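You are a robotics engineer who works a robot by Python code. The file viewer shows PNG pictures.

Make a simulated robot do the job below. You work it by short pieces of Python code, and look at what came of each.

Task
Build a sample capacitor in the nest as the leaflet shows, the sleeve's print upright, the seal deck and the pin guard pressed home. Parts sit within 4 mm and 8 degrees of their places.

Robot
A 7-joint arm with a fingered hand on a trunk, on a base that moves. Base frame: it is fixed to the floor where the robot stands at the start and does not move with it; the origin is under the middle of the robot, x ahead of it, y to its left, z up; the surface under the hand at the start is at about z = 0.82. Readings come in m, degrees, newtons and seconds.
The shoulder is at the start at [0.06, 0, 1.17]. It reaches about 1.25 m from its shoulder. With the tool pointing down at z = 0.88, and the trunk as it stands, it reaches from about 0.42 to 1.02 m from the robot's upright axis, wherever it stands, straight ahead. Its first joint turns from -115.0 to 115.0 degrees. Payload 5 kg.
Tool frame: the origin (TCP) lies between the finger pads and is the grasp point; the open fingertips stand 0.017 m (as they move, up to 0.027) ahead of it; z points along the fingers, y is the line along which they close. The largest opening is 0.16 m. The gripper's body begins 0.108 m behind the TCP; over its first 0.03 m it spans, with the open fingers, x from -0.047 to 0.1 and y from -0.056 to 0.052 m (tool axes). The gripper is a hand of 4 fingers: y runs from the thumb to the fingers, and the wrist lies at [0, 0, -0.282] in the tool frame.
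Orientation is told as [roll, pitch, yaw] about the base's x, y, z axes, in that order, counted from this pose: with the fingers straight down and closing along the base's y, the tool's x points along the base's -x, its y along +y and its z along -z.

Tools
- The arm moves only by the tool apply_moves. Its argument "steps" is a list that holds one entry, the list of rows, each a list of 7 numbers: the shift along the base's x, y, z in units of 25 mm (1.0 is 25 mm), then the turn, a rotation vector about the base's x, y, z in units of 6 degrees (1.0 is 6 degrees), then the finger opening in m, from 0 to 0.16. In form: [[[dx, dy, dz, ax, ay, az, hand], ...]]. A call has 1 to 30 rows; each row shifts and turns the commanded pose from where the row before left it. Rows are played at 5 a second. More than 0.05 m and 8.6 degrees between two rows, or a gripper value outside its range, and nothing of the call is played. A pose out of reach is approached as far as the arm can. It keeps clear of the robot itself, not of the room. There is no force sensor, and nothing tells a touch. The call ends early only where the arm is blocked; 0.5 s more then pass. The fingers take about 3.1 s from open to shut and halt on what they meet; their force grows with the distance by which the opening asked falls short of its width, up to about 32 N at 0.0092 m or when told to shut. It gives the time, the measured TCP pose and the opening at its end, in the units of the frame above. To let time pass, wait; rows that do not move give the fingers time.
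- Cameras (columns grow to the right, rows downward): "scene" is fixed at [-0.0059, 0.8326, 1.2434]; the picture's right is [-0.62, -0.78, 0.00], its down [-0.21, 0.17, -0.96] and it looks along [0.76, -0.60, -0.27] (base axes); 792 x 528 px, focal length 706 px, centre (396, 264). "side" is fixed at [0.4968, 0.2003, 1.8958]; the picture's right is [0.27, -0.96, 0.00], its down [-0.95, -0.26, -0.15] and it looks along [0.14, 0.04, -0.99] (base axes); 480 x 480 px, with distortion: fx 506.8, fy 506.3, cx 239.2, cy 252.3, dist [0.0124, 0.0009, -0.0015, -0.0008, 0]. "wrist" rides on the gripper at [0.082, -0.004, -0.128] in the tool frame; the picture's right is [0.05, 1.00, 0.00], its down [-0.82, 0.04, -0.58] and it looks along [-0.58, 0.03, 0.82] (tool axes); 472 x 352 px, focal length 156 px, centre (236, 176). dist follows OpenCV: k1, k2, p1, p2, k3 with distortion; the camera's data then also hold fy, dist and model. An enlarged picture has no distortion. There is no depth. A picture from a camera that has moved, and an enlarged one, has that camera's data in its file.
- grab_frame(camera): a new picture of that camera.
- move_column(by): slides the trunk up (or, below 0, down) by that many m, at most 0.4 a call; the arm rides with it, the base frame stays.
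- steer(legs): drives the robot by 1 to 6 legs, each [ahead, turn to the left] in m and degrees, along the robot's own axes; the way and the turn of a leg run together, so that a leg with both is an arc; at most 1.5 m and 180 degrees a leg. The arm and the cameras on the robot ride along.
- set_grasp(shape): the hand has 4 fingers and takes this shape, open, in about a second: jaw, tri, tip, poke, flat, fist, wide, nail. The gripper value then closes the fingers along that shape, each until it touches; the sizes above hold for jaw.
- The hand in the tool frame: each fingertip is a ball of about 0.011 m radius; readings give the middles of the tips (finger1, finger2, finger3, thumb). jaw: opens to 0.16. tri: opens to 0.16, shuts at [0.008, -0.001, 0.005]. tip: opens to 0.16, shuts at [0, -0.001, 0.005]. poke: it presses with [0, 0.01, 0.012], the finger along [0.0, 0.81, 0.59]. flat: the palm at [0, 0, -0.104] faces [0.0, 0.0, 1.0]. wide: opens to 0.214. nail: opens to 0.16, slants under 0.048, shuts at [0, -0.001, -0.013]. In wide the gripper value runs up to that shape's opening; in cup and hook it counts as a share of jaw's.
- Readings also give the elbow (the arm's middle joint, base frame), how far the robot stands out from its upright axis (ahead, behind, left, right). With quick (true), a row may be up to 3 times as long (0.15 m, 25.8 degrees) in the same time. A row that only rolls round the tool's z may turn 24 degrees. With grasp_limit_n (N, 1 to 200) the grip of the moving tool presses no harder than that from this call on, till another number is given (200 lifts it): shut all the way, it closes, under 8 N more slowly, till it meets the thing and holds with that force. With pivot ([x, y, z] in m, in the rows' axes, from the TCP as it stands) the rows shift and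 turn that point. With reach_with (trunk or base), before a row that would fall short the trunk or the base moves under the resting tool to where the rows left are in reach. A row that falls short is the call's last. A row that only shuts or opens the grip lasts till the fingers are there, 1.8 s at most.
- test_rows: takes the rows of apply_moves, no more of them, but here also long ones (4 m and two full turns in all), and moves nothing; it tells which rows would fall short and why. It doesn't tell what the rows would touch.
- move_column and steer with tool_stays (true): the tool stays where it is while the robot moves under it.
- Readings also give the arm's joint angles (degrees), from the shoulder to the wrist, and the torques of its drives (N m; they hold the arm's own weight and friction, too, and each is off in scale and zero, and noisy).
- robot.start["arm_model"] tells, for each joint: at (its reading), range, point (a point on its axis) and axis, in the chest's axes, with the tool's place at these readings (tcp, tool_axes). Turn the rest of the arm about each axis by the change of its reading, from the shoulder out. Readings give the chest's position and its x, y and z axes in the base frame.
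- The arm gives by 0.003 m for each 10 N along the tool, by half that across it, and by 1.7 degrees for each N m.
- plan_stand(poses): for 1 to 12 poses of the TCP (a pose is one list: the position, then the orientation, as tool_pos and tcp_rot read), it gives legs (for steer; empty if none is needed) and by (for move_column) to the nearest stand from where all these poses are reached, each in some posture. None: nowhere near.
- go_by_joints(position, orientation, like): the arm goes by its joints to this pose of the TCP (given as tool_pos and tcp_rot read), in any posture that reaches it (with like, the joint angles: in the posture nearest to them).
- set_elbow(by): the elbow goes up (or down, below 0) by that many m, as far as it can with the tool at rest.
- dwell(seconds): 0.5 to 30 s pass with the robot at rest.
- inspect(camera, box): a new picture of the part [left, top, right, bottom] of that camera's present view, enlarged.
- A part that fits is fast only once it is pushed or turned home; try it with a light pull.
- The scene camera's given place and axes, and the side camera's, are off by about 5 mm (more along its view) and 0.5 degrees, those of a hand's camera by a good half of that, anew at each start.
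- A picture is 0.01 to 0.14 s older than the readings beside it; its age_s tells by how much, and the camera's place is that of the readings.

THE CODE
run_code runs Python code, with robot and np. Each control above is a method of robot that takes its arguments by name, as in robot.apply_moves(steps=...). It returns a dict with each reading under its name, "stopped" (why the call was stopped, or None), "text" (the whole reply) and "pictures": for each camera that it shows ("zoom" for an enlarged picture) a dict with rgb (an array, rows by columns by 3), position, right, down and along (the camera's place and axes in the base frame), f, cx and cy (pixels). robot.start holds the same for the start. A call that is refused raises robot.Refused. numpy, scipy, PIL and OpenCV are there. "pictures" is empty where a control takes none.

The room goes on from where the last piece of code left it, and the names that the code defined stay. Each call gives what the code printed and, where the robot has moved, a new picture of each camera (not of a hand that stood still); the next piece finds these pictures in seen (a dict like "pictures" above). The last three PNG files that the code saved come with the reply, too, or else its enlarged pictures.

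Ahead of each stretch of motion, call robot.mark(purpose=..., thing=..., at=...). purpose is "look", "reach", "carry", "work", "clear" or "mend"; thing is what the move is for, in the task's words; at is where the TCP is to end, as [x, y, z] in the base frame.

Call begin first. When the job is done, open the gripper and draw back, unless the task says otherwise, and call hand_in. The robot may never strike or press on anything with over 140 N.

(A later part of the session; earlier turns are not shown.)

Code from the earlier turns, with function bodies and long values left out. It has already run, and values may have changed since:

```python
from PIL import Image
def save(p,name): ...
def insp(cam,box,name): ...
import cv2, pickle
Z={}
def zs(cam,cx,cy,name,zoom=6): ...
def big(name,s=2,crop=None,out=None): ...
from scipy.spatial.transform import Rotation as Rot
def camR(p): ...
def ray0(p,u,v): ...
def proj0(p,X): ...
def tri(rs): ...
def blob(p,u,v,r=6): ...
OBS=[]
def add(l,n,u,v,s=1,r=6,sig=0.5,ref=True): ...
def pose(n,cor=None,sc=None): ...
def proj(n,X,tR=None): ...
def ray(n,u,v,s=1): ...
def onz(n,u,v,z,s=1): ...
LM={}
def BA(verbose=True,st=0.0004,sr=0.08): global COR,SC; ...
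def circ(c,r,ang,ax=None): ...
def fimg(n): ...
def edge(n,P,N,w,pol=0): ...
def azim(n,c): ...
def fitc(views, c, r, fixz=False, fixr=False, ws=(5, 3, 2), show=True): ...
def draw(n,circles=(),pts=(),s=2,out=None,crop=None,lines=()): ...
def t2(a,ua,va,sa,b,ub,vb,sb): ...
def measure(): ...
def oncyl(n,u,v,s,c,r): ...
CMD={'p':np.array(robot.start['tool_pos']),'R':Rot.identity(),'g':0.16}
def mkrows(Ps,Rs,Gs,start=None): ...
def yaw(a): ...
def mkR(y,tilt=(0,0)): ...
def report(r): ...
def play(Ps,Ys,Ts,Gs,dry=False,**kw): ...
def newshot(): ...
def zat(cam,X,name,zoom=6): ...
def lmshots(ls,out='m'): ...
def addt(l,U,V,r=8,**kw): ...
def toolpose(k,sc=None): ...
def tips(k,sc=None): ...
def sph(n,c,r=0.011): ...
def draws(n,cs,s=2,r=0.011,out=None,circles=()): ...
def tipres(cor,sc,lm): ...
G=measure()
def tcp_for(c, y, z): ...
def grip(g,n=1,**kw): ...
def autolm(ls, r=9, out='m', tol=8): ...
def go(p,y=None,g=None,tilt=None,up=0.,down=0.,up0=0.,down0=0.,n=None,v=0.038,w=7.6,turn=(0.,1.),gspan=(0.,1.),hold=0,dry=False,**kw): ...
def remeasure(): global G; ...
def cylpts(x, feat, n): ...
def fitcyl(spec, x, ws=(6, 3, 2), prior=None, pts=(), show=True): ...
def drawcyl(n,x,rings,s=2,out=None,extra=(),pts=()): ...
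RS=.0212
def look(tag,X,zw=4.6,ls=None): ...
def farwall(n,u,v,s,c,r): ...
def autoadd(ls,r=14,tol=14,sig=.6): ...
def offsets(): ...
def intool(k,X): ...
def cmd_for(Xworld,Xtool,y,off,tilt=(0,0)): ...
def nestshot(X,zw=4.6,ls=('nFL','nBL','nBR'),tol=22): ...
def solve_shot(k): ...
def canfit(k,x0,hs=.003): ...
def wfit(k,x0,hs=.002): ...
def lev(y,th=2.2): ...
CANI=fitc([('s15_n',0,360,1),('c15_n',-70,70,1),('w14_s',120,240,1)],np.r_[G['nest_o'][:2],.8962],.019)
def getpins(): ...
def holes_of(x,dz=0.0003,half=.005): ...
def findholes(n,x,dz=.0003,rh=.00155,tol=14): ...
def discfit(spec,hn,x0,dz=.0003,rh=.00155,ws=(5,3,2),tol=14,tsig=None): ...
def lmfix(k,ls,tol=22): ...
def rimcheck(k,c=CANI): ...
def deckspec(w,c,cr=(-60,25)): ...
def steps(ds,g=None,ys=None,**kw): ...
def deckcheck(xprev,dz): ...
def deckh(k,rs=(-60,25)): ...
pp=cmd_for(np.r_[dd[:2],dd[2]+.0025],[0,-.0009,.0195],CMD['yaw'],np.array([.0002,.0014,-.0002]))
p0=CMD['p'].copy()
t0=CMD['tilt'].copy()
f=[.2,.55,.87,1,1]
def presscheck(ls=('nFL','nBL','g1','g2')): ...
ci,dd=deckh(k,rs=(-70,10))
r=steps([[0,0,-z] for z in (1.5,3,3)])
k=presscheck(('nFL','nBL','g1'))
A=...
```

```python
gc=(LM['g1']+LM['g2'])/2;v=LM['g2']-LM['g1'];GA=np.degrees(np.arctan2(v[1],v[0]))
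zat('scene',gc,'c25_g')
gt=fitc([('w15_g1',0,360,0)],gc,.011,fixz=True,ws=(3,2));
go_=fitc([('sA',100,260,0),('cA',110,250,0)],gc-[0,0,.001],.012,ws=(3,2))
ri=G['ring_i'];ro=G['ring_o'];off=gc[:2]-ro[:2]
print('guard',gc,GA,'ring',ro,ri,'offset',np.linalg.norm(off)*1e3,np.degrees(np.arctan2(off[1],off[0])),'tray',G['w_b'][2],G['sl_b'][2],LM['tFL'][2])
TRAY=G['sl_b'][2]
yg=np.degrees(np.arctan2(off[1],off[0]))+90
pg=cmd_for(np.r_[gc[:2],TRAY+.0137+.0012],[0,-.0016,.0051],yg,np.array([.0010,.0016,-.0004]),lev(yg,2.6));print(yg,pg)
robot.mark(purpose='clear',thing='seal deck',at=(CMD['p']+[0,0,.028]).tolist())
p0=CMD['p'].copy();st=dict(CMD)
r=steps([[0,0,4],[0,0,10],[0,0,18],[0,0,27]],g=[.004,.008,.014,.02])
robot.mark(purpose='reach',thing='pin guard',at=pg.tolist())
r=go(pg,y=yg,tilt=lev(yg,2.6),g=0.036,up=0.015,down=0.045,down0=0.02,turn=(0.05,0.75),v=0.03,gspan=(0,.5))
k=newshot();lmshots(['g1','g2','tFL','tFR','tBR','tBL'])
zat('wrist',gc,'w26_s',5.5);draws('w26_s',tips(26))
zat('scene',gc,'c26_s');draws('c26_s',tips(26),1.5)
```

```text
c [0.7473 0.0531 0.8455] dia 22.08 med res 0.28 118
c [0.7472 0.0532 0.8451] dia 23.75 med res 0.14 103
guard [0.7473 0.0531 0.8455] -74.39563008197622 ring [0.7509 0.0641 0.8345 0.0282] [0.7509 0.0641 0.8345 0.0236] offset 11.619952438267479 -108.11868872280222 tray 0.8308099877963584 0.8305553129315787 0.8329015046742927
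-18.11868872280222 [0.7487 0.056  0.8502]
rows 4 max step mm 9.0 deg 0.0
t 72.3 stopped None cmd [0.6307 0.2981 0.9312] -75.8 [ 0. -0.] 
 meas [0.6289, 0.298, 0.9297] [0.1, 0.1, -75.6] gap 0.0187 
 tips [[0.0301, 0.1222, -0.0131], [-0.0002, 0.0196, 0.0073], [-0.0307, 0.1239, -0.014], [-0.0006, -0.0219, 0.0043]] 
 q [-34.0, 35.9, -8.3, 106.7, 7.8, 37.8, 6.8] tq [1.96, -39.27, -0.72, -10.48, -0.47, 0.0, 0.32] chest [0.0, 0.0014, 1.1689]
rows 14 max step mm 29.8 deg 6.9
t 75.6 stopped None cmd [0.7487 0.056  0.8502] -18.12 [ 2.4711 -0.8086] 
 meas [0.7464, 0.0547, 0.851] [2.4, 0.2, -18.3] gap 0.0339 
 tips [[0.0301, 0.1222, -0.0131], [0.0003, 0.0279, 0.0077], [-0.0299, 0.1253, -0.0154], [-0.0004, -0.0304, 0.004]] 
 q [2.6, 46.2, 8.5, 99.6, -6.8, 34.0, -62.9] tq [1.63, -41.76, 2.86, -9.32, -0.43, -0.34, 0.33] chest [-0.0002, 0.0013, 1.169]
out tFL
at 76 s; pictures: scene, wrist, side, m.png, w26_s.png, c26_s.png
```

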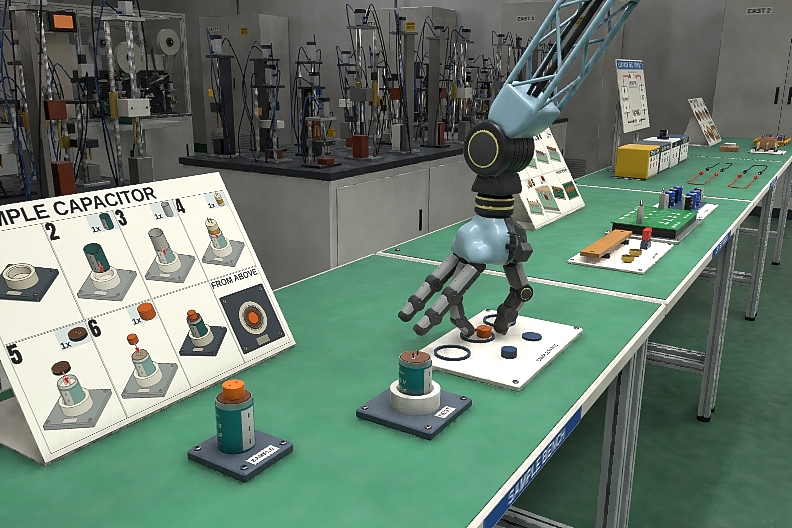

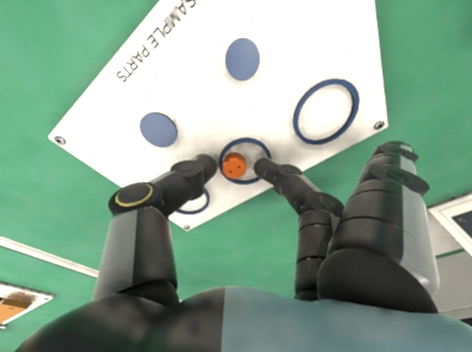

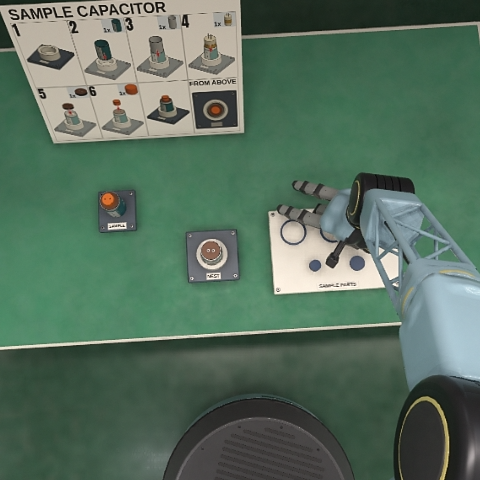

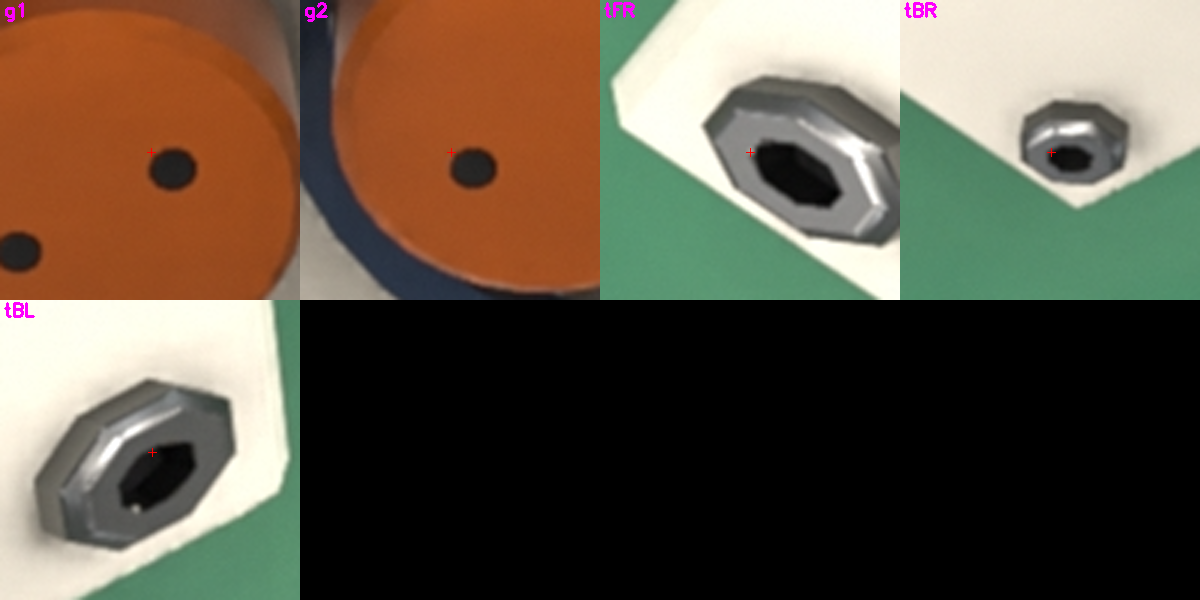

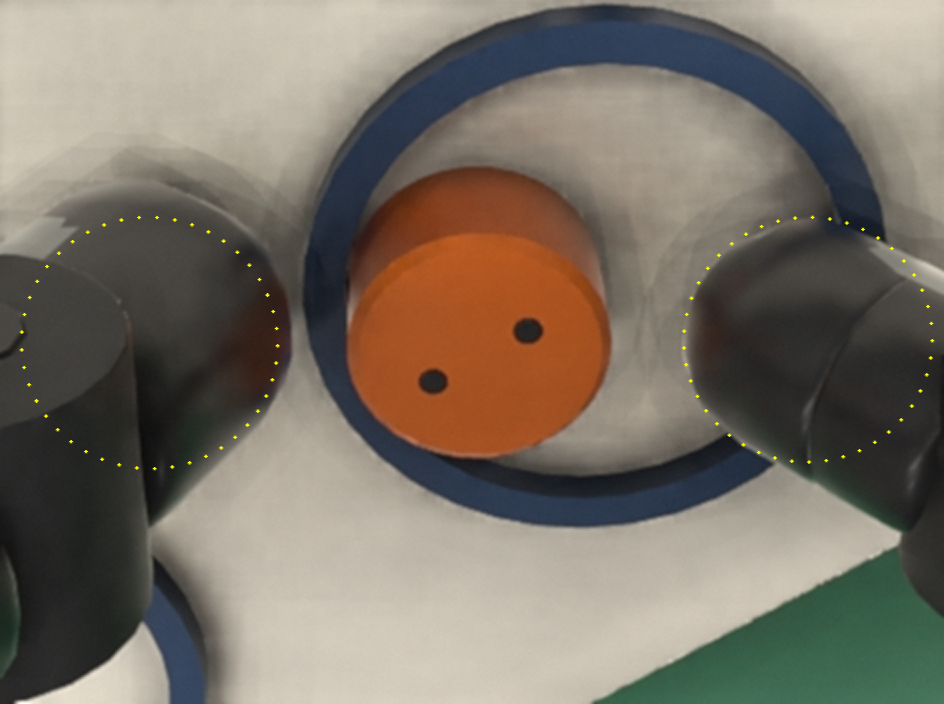

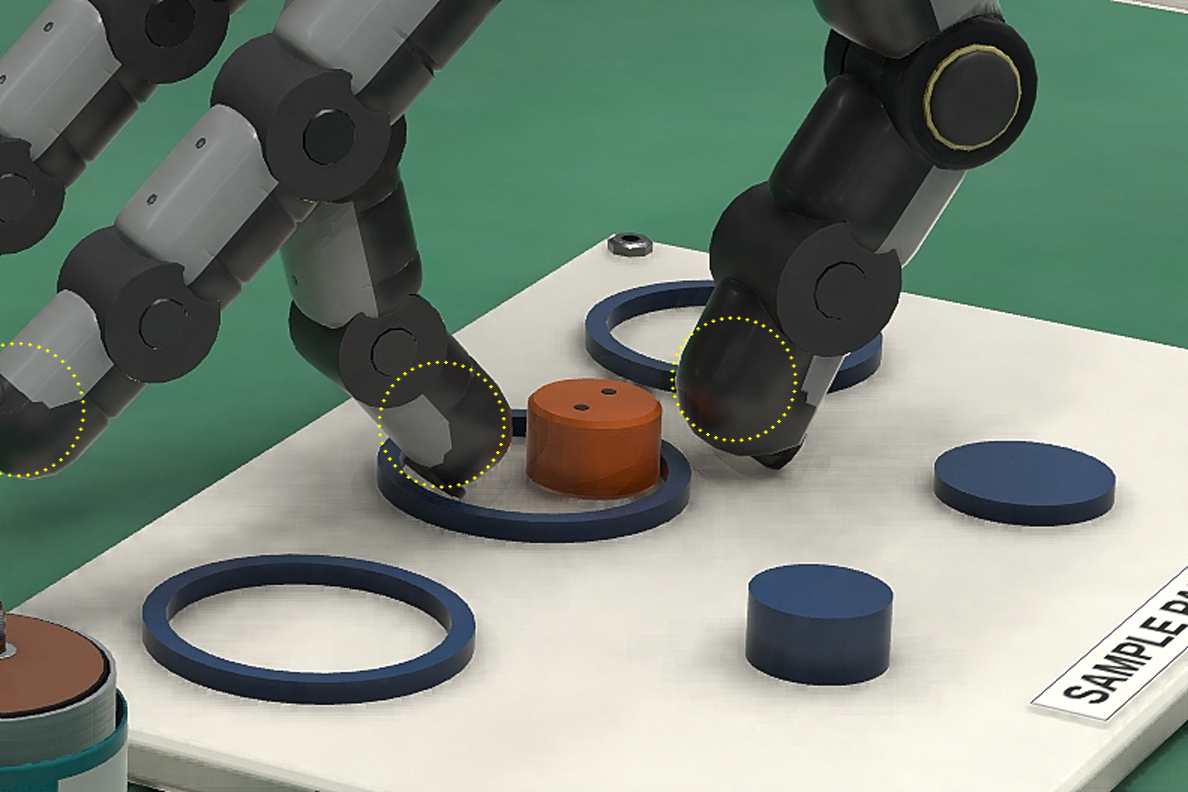

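```python
addt('g1',173,169,13);addt('g2',473,168,13);addt('tFR',798,175,ref=False,sig=1);addt('tBR',1070,158,ref=False,sig=.8);addt('tBL',158,476,ref=False,sig=1);solve_shot(26)
print('guard top in tool',intool(26,gc)*1e3,'tips above tray',(tips(26)[[1,3],2]-TRAY)*1e3,'tool',toolpose(26)[0])
zat('scene',CANI[:3]+[0,0,-.005],'c26_n');zat('side',CANI[:3],'s26_n')
CAN2=fitc([('s26_n',0,360,-1),('c26_n',-85,85,-1)],CANI[:3],.0199)
CAN2i=fitc([('s26_n',0,360,1),('c26_n',-70,70,1)],CAN2[:3],.019,ws=(2,2))
DK=fitc([('s26_n',0,360,-1),('c26_n',-80,80,-1)],CAN2[:3],.0181,ws=(2,2))
print('deck-rim',(DK[:3]-CAN2[:3])*1e3,(DK[:3]-CAN2i[:3])*1e3,'can-nest',(CAN2[:3]-G['nest_o'][:3])*1e3)
sc=fitc([('sS',0,360,-1),('cS',-85,85,-1)],G['s_can'][:3],.0199);sci=fitc([('sS',0,360,1),('cS',-70,70,1)],sc[:3],.019,ws=(2,2));sd=fitc([('cS',-80,80,-1),('sS',-90,90,-1)],sc[:3],.0181,ws=(2,2));print('sample',(sd[:3]-sc[:3])*1e3,(sd[:3]-sci[:3])*1e3)
u,v=proj('c26_n',CAN2[:3])[0];o26=(int(u)-120,int(v)-90);big('c26_n',4,crop=(o26[0],o26[1],o26[0]+240,o26[1]+160),out='c26_nb');print(o26)
big('s26_n',4,crop=(120,120,360,360))
```

```text
shot 26 res [ 0.   0.1 -0.1  0.1 -0.1 -0.4  0.4  0.2 -0.1 -0.2] real-cmd [-2.712  -1.2285  1.4204]
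guard top in tool [-1.7657 -1.4383  6.0494] tips above tray [14.566  15.8147] tool [0.746  0.0548 0.8516]
c [0.6301 0.2964 0.8962] dia 39.88 med res 0.11 177
c [0.6301 0.2964 0.8963] dia 38.05 med res 0.07 169
c [0.6301 0.2964 0.8967] dia 36.15 med res 0.07 176
deck-rim [-0.0082 -0.0025  0.4429] [-0.0159 -0.0079  0.3679] can-nest [ 1.0088  0.1434 41.8369]
c [0.6736 0.5227 0.8922] dia 39.91 med res 0.10 179
c [0.6736 0.5227 0.8922] dia 38.07 med res 0.07 169
c [0.6736 0.5227 0.8927] dia 36.25 med res 0.07 116
sample [0.0086 0.0011 0.4525] [ 0.0053 -0.0002  0.4383]
(276, 149)
at 76 s; pictures: c26_nb.png, s26_n.png
```

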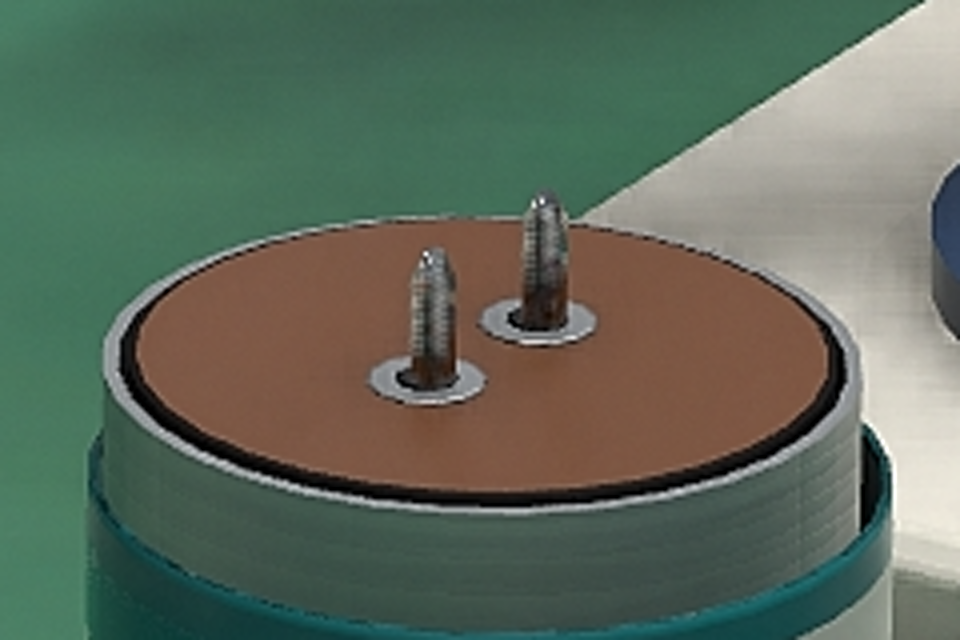

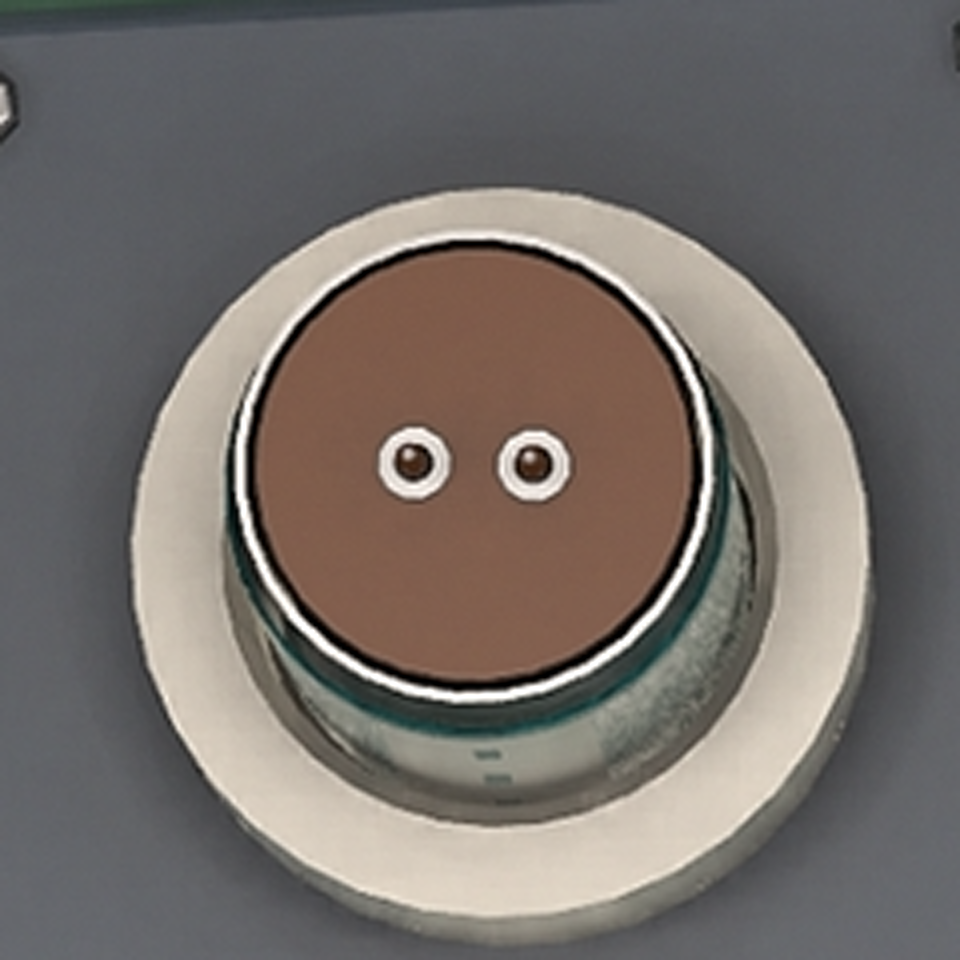

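```python
def getpins2():
    a=tri([ray('c26_n',o26[0]+433/4,o26[1]+252/4),ray('s26_n',120+409/4,120+453/4)])
    b=tri([ray('c26_n',o26[0]+545/4,o26[1]+195/4),ray('s26_n',120+530/4,120+456/4)]);return a,b
Q1,Q2=getpins2();print(Q1,Q2);v=Q2[0]-Q1[0];print(np.linalg.norm(v),np.degrees(np.arctan2(v[1],v[0])),((Q1[0]+Q2[0])/2-DK[:3])*1e3)
h1=onz('s26_n',120+414/4,120+463/4,DK[2]+.0003);h2=onz('s26_n',120+534/4,120+466/4,DK[2]+.0003);v=h2-h1;print('deck holes',np.degrees(np.arctan2(v[1],v[0])),'stripe',oncyl('s26_n',120+488/4,120+754/4,1,CAN2,RS))
t,R=toolpose(26);e=intool(26,gc)-[0,-.0017,0];e[2]=0;d=R@e+[0,0,-.0016];print(d*1e3)
p=CMD['p']+d
robot.mark(purpose='reach',thing='pin guard',at=p.tolist())
r=play([p,p,p],[CMD['yaw']]*3,[CMD['tilt']]*3,[0.032,0.030,0.0],grasp_limit_n=5)
k=newshot();lmfix(k,['tFR','tBR','tBL'],tol=30)
zat('wrist',gc,'w27_s',5.5);draws('w27_s',tips(27))
zat('scene',gc,'c27_s');draws('c27_s',tips(27),1.5)
print('guard top in tool',intool(27,gc)*1e3,'tips above tray',(tips(27)[[1,3],2]-TRAY)*1e3)
```

```text
(array([0.6286, 0.3011, 0.9041]), [np.float64(3.655276096890663e-05), np.float64(3.655276096902201e-05)]) (array([0.631 , 0.2915, 0.9041]), [np.float64(4.897090803440667e-05), np.float64(4.897090803436292e-05)])
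0.009987615195565921 -75.83563530239385 [-0.2749 -0.1105  7.4408]
deck holes -75.94093432307038 stripe (np.float64(195.6), np.float64(0.873))
[ 1.7588 -0.3051 -1.5949]
rows 3 max step mm 2.4 deg 0.0
t 77.0 stopped None cmd [0.7505 0.0557 0.8486] -18.12 [ 2.4711 -0.8086] 
 meas [0.75, 0.0539, 0.8485] [2.2, 0.2, -18.2] gap 0.0262 
 tips [[0.0309, 0.1103, -0.0036], [0.0, 0.0192, 0.0049], [-0.0304, 0.1063, -0.0004], [0.0005, -0.0241, 0.0029]] 
 q [2.5, 46.4, 8.3, 99.2, -7.0, 34.2, -62.8] tq [1.52, -40.81, 4.05, -8.73, -0.1, -0.35, 0.25] chest [-0.0002, 0.0012, 1.1689]
tFR shift 11.0 3.5 dia 3.57
tBR shift 2.4 -0.8 dia 3.31
tBL shift -3.6 3.2 dia 3.56
shot 27 res [-0.3 -0.3  0.9  0.2 -0.2  0.1] real-cmd [-2.1601 -1.6871  2.1333]
guard top in tool [ 0.672  -1.3841  5.1806] tips above tray [16.0529 16.3764]
at 77 s; pictures: scene, wrist, side, m.png, w27_s.png, c27_s.png
```

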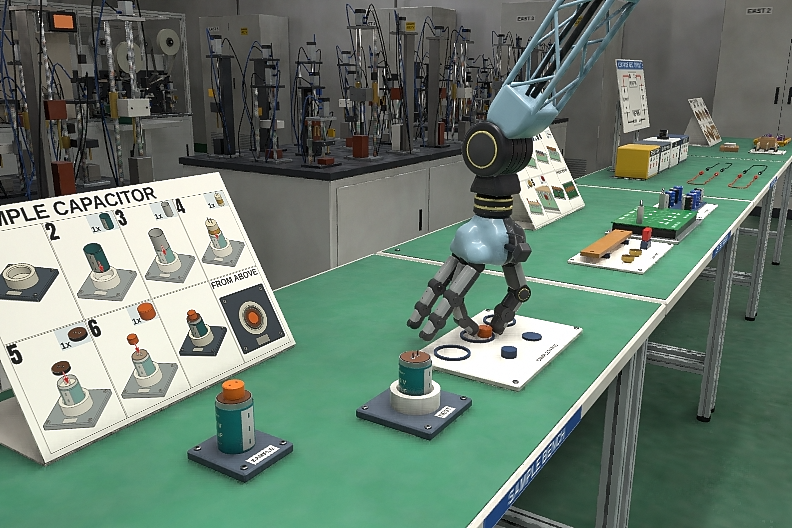

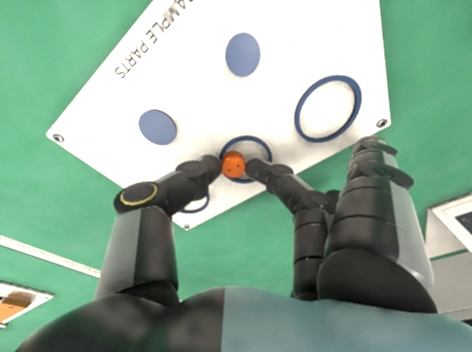

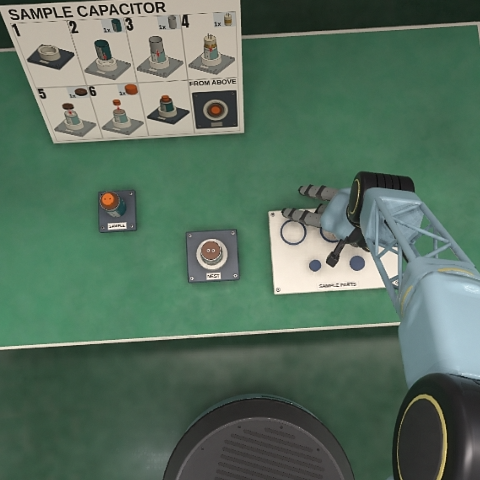

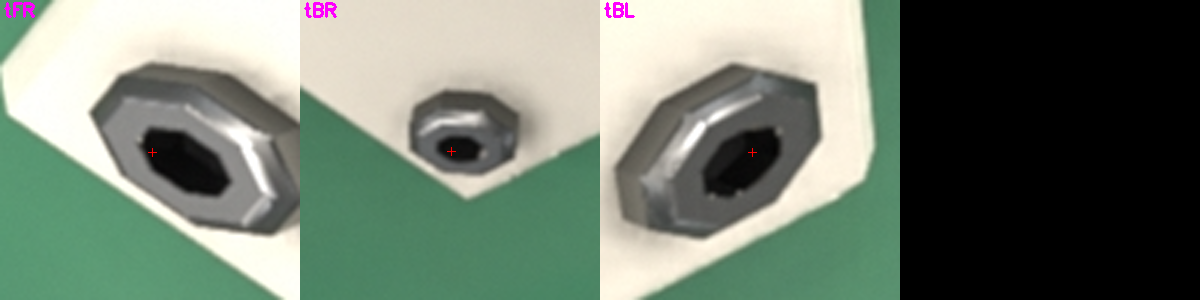

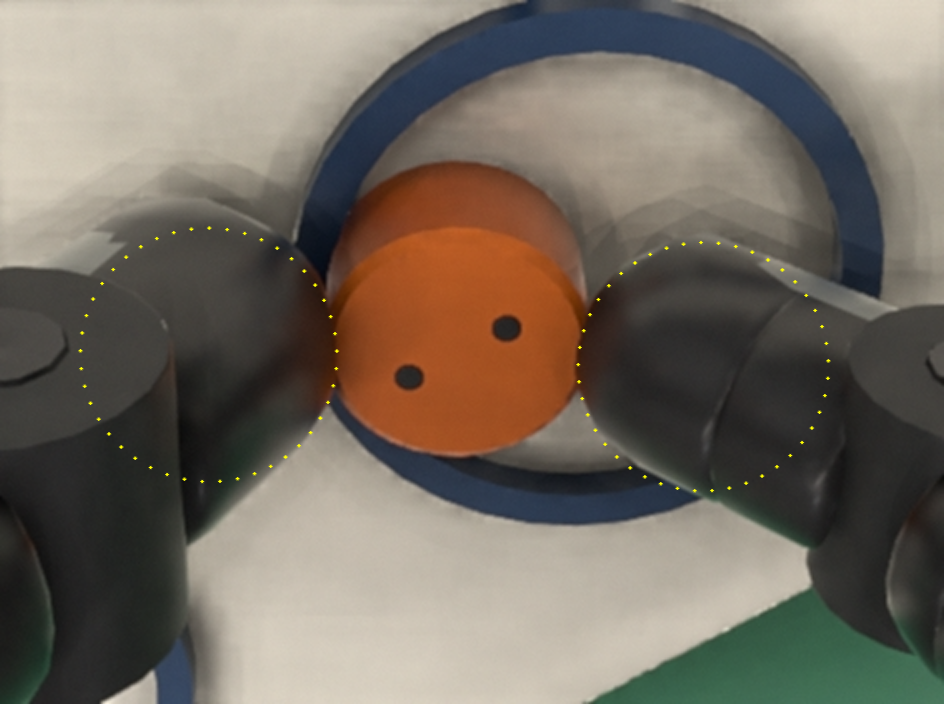

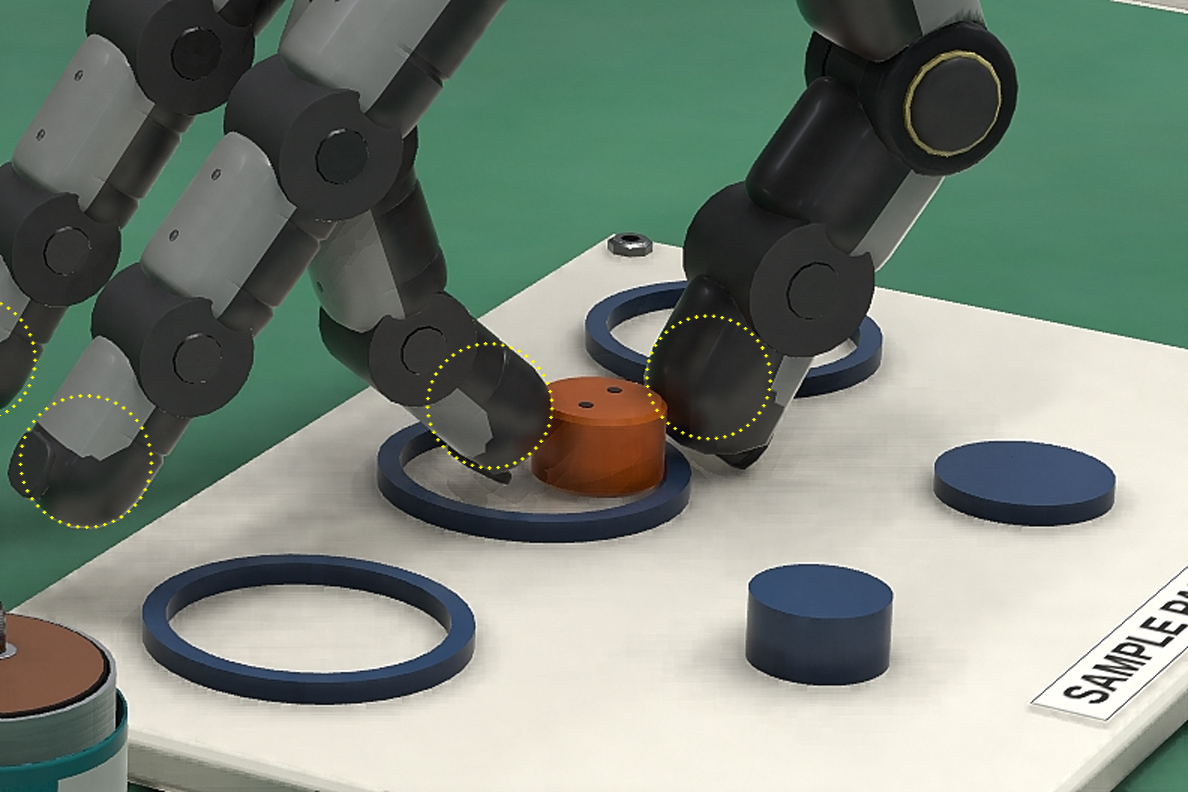

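```python
robot.mark(purpose='carry',thing='pin guard',at=[0.6315,0.2985,0.917])
r=steps([[0,0,z] for z in (1.5,3.5,6,9)])
k=newshot();lmfix(k,['tFR','tBR','tBL'],tol=30)
zat('wrist',gc+[0,0,.006],'w28_s',5.5);draws('w28_s',tips(28))
zat('scene',gc,'c28_s');draws('c28_s',tips(28),1.5)
```

```text
rows 4 max step mm 3.0 deg 0.0
t 78.3 stopped None cmd [0.7505 0.0557 0.8576] -18.12 [ 2.4711 -0.8086] 
 meas [0.7491, 0.0559, 0.8575] [2.5, 0.1, -18.2] gap 0.0258 
 tips [[0.0305, 0.1038, 0.0009], [-0.0004, 0.0196, 0.0053], [-0.0297, 0.0998, 0.002], [0.0001, -0.0237, 0.0028]] 
 q [2.8, 45.9, 8.7, 99.2, -6.7, 34.7, -63.0] tq [2.22, -44.65, 3.31, -9.85, -0.29, 0.02, 0.27] chest [0.0002, 0.0013, 1.1689]
tFR shift 7.5 1.0 dia 3.6
tBR shift 2.4 -0.1 dia 3.35
tBL shift 1.3 3.3 dia 3.57
shot 28 res [-0.1  0.   0.3  0.1 -0.1 -0.1] real-cmd [-1.509   0.0116 -0.0728]
at 78 s; pictures: scene, wrist, side, m.png, w28_s.png, c28_s.png
```

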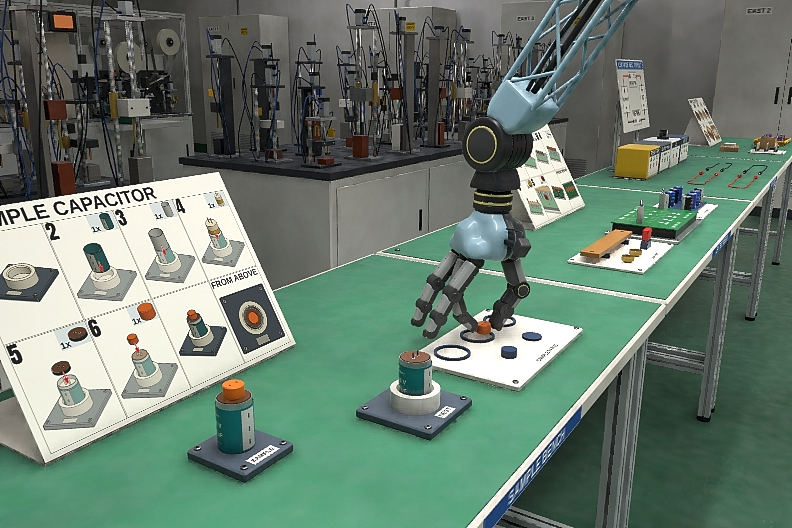

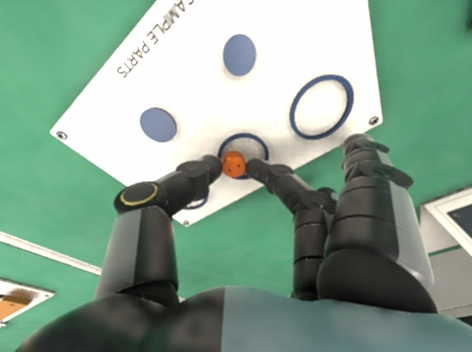

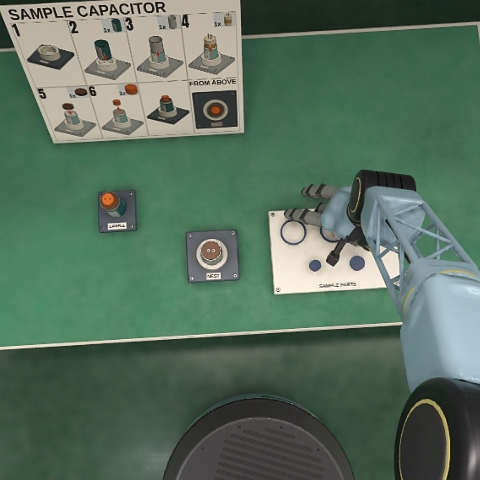

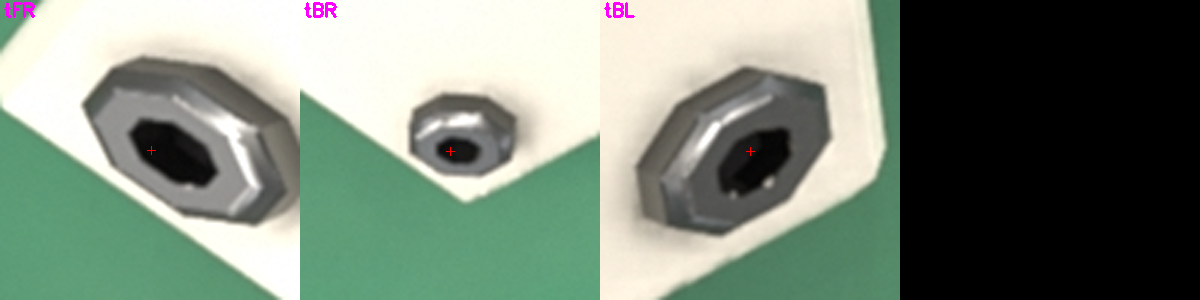

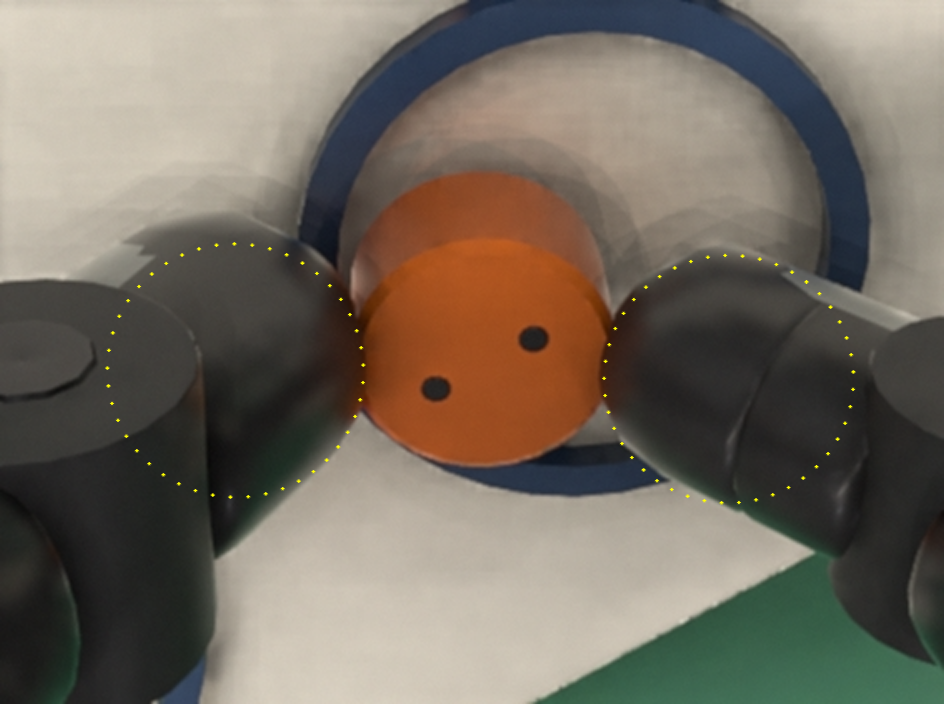

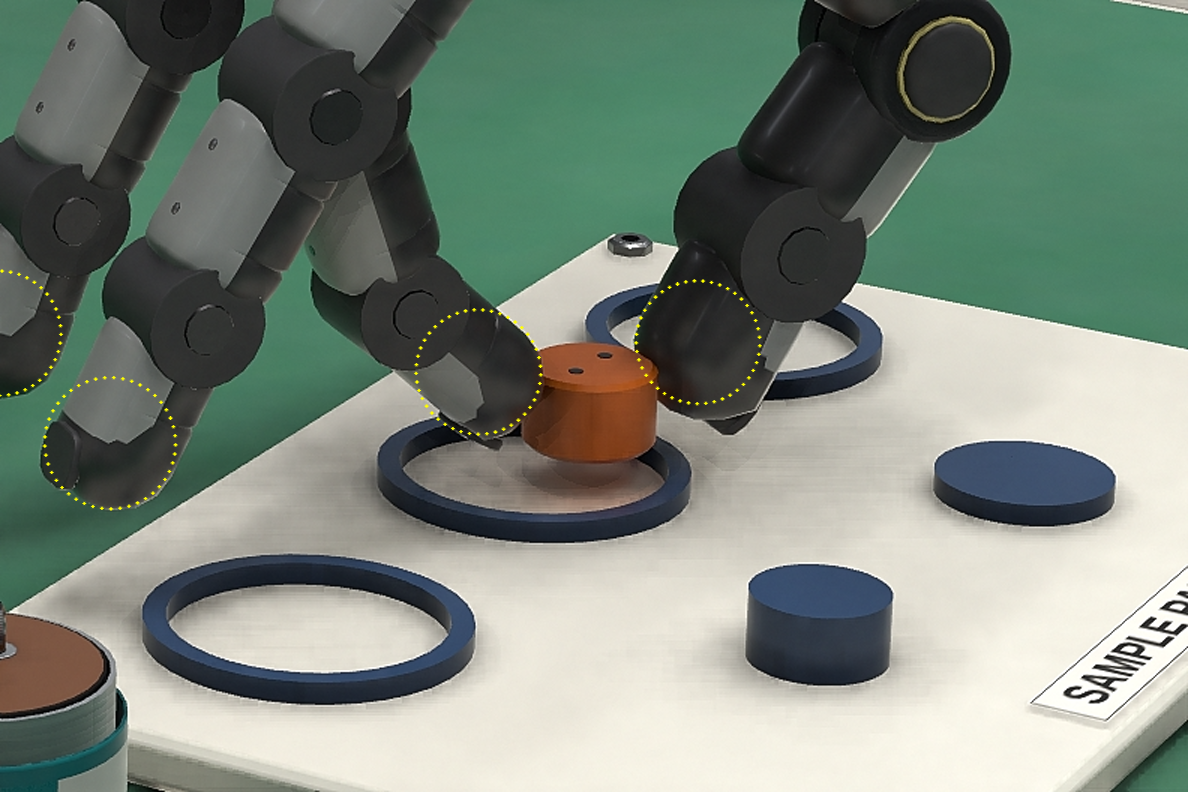

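```python
HG=.015;RG=.01195
def gspec(w,c,cr=(-45,70)): return [(w,'c',-HG+.0002,RG,-55,55,0),(w,'c',-.0009,RG,130,230,0),(c,'c',-HG+.0002,RG,cr[0],cr[1],0),(c,'c',0,.011,150,215,0),(w,'c',0,.011,-45,45,-1)]
def gfit(k,x0,**kw):
    w,c='w%d_s'%k,'c%d_s'%k
    x=discfit(gspec(w,c,**kw),[w,c],x0,dz=0.00005,rh=.00127,tol=11,ws=(4,3,2))
    t,R=toolpose(k);ax=Rot.from_rotvec([x[3],x[4],0]).apply([0,0,1.])
    print('  in tool',intool(k,x[:3])*1e3,'axis in tool deg',np.degrees((ax@R)[:2]),'yaw-tool',np.degrees(x[5])-np.degrees(np.arctan2(R[1,1],R[0,1])));return x
g26=gfit(26,np.r_[gc,0,0,np.radians(GA)])
g27=gfit(27,np.r_[gc+[-.0003,-.001,0],0,0,np.radians(GA)])
t,R=toolpose(28);g28=gfit(28,np.r_[t+R@intool(27,g27[:3]),g27[3:]])
drawcyl('c28_s',g28,[(0,.011),(-HG,RG)],1.5);drawcyl('w28_s',g28,[(0,.011),(-HG,RG)],2)
```

```text
bottom [0.7474 0.053  0.8456] tilt deg [ 1.7916 -0.1763]
  res [(37, 1.44, 0.11), (34, 0.65, 0.47), (39, 0.74, 0.95), (22, 0.06, 0.36), (8, -0.33, 0.21)]
  yaw -74.87939727677502 hole res [-0.54  0.53 -0.19  1.7  -0.07 -0.18 -0.29 -1.3 ]
  in tool [-1.9495 -1.5106  5.9992] axis in tool deg [-0.2049  0.6476] yaw-tool -146.60896431002413
bottom [0.7476 0.0517 0.8456] tilt deg [1.5676 0.5036]
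  res [(37, 0.29, 0.09), (34, 1.5, 0.24), (39, 0.9, 0.82), (22, 0.02, 0.15), (4, -1.71, 0.16)]
  yaw -77.80619416665772 hole res [-0.93  1.23  0.01  3.34 -0.11 -0.3  -1.3  -1.18]
  in tool [-0.1186 -2.6261  5.071 ] axis in tool deg [-0.8008  0.8883] yaw-tool -149.5129076708002
bottom [0.7488 0.0538 0.8523] tilt deg [0.0003 2.0433]
  res [(37, 0.19, 0.09), (34, 1.48, 0.14), (39, 0.12, 0.43), (22, -0.03, 0.14), (1, -1.91, 0.0)]
  yaw -76.31981007155423 hole res [-0.12  3.14 -0.09  3.95 -1.62 -0.69 -1.77 -1.3 ]
  in tool [-0.4295 -2.1191  5.1659] axis in tool deg [-1.7023  3.1216] yaw-tool -148.05304950039846
at 78 s; pictures: c28_s.png, w28_s.png
```

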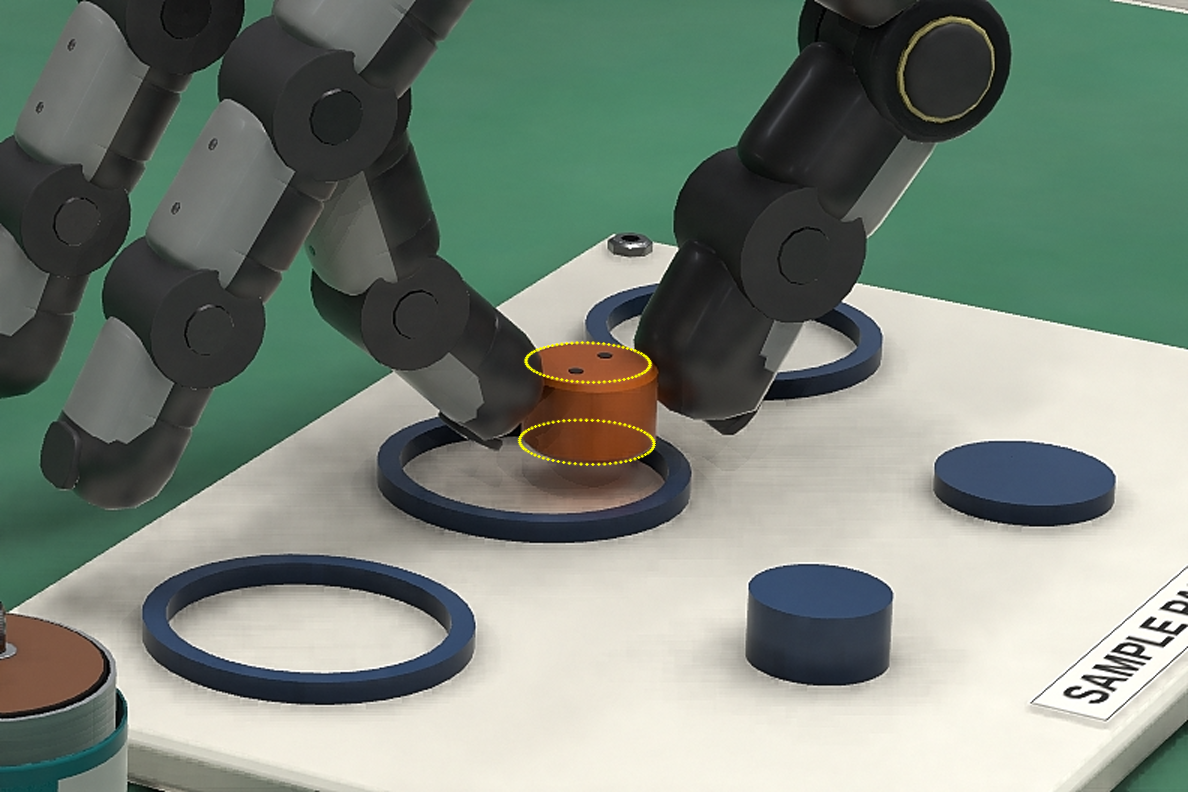

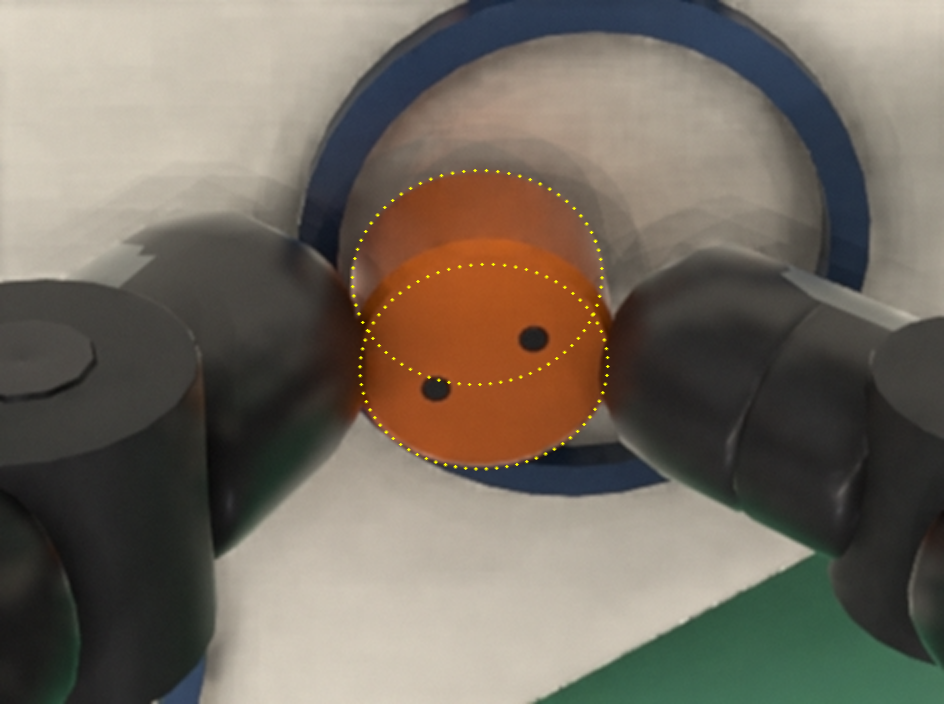

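```python
def gfit(k,x0,sides=(1,),tol=11,hb=-.0136,wb=True):
    w,c='w%d_s'%k,'c%d_s'%k
    x0=np.array(x0,float)
    hw=findholes(w,x0,0,.00127,tol);hc=findholes(c,x0,0,.00127,min(tol,8))
    T=[tri([ray(w,*hw[i]),ray(c,*hc[i])]) for i in range(2)];H=np.array([t[0] for t in T]);v=H[0]-H[1]
    x=np.r_[H.mean(0),x0[3:5],np.arctan2(v[1],v[0])];xx=x.copy()
    spec=[(c,'s',-.0125,-.008,RG,s,0) for s in sides]+[(c,'c',-HG+.0002,RG-.001,-35,50,0)]+([(w,'c',hb,RG,-60,60,0)] if wb else [])
    x=fitcyl(spec,x,ws=(4,3,2),prior=lambda y:np.r_[(y[:3]-xx[:3])*1e6,(y[5]-xx[5])*1e4])
    t,R=toolpose(k);ax=Rot.from_rotvec([x[3],x[4],0]).apply([0,0,1.])
    print('  miss mm',[round(t_[1][0]*2e3,2) for t_ in T],'pitch',round(np.linalg.norm(v)*1e3,2),'dz',round(v[2]*1e3,2),'yaw',round(np.degrees(x[5]),2))
    print('  in tool',intool(k,x[:3])*1e3,'axis in tool deg',np.degrees((ax@R)[:2]),'yaw-tool',np.degrees(x[5])-np.degrees(np.arctan2(R[1,1],R[0,1])));return x
g26=gfit(26,np.r_[gc,0,0,np.radians(GA)],sides=(1,-1))
g27=gfit(27,np.r_[g27[:3],0,0,g27[5]])
g28=gfit(28,np.r_[g28[:3],0,0,g28[5]],sides=(1,-1))
drawcyl('c28_s',g28,[(0,.011),(-.0136,RG)],1.5)
```

```text
bottom [0.7473 0.0531 0.8455] tilt deg [0.1187 0.3065]
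  res [(4, -0.23, 0.14), (4, 0.95, 0.17), (29, -0.42, 0.18), (40, -0.06, 0.14)]
  miss mm [np.float64(0.04), np.float64(0.05)] pitch 9.98 dz 0.01 yaw -74.47
  in tool [-1.7769 -1.4655  6.084 ] axis in tool deg [-0.1391  2.3869] yaw-tool -146.1981471090233
bottom [0.7472 0.0518 0.8456] tilt deg [0.9107 0.1428]
  res [(4, -0.26, 0.07), (29, -0.51, 0.2), (40, -0.05, 0.13)]
  miss mm [np.float64(0.03), np.float64(0.04)] pitch 10.0 dz -0.13 yaw -75.64
  in tool [ 0.358  -2.5758  5.0501] axis in tool deg [-0.2521  1.3988] yaw-tool -147.34479330000397
bottom [0.748  0.054  0.8524] tilt deg [-0.5335  0.6592]
  res [(4, -0.02, 0.08), (2, -0.15, 0.14), (29, -0.28, 0.09), (40, -0.01, 0.09)]
  miss mm [np.float64(0.1), np.float64(0.11)] pitch 10.0 dz 0.07 yaw -76.03
  in tool [ 0.3637 -2.1648  5.103 ] axis in tool deg [-0.2209  3.196 ] yaw-tool -147.75838309246276
at 78 s; pictures: c28_s.png
```

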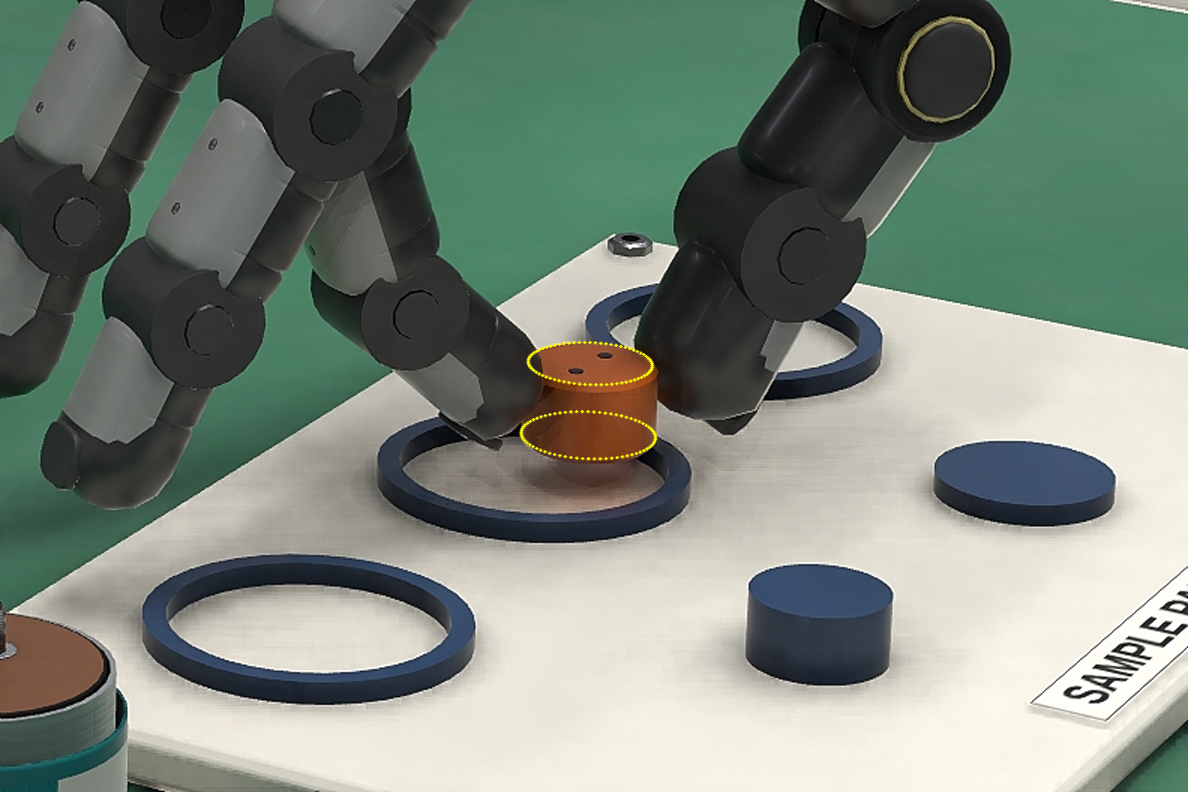

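```python
gi=intool(28,g28[:3]);QM=(Q1[0]+Q2[0])/2
TG=np.r_[(QM[:2]+DK[:2])/2]
yg2=CMD['yaw']+0.2;tl=CMD['tilt']+[.6,-.35]
X=np.r_[TG,QM[2]+.0035+HG]
pn=cmd_for(X,gi,yg2,np.array([.0006,.0014,-.0003]),tl);print(pn)
robot.mark(purpose='carry',thing='pin guard',at=(pn-[0,0,.011]).tolist())
r=go(pn,y=yg2,tilt=tl,up0=0.01,up=0.085,down=0.03,down0=0.005,v=0.025)
k=newshot();lmshots(['nFL','nFR','nBL','nBR','tBL','tFL','sFR','sg1'])
t,R=toolpose(k);X=t+R@gi
zat('wrist',X,'w29_s',5.5);zat('scene',CANI[:3]+[0,0,.007],'c29_s');draw('c29_s',s=1.5);big('w29_s')
```

```text
[0.6315 0.2994 0.9275]
rows 18 max step mm 24.7 deg 0.0
t 82.2 stopped None cmd [0.6315 0.2994 0.9275] -17.92 [ 3.0711 -1.1586] 
 meas [0.6318, 0.2978, 0.9268] [3.5, 0.1, -17.8] gap 0.0254 
 tips [[0.0305, 0.1038, 0.0009], [-0.0003, 0.0194, 0.0048], [-0.0297, 0.0998, 0.002], [0.0004, -0.0254, 0.0034]] 
 q [-18.8, 35.6, 9.7, 108.1, -5.5, 34.5, -41.1] tq [2.7, -38.97, 2.85, -10.04, -0.39, -0.23, 0.31] chest [-0.0002, 0.0008, 1.1687]
at 82 s; pictures: scene, wrist, side, m.png, c29_s.png, w29_s.png
```

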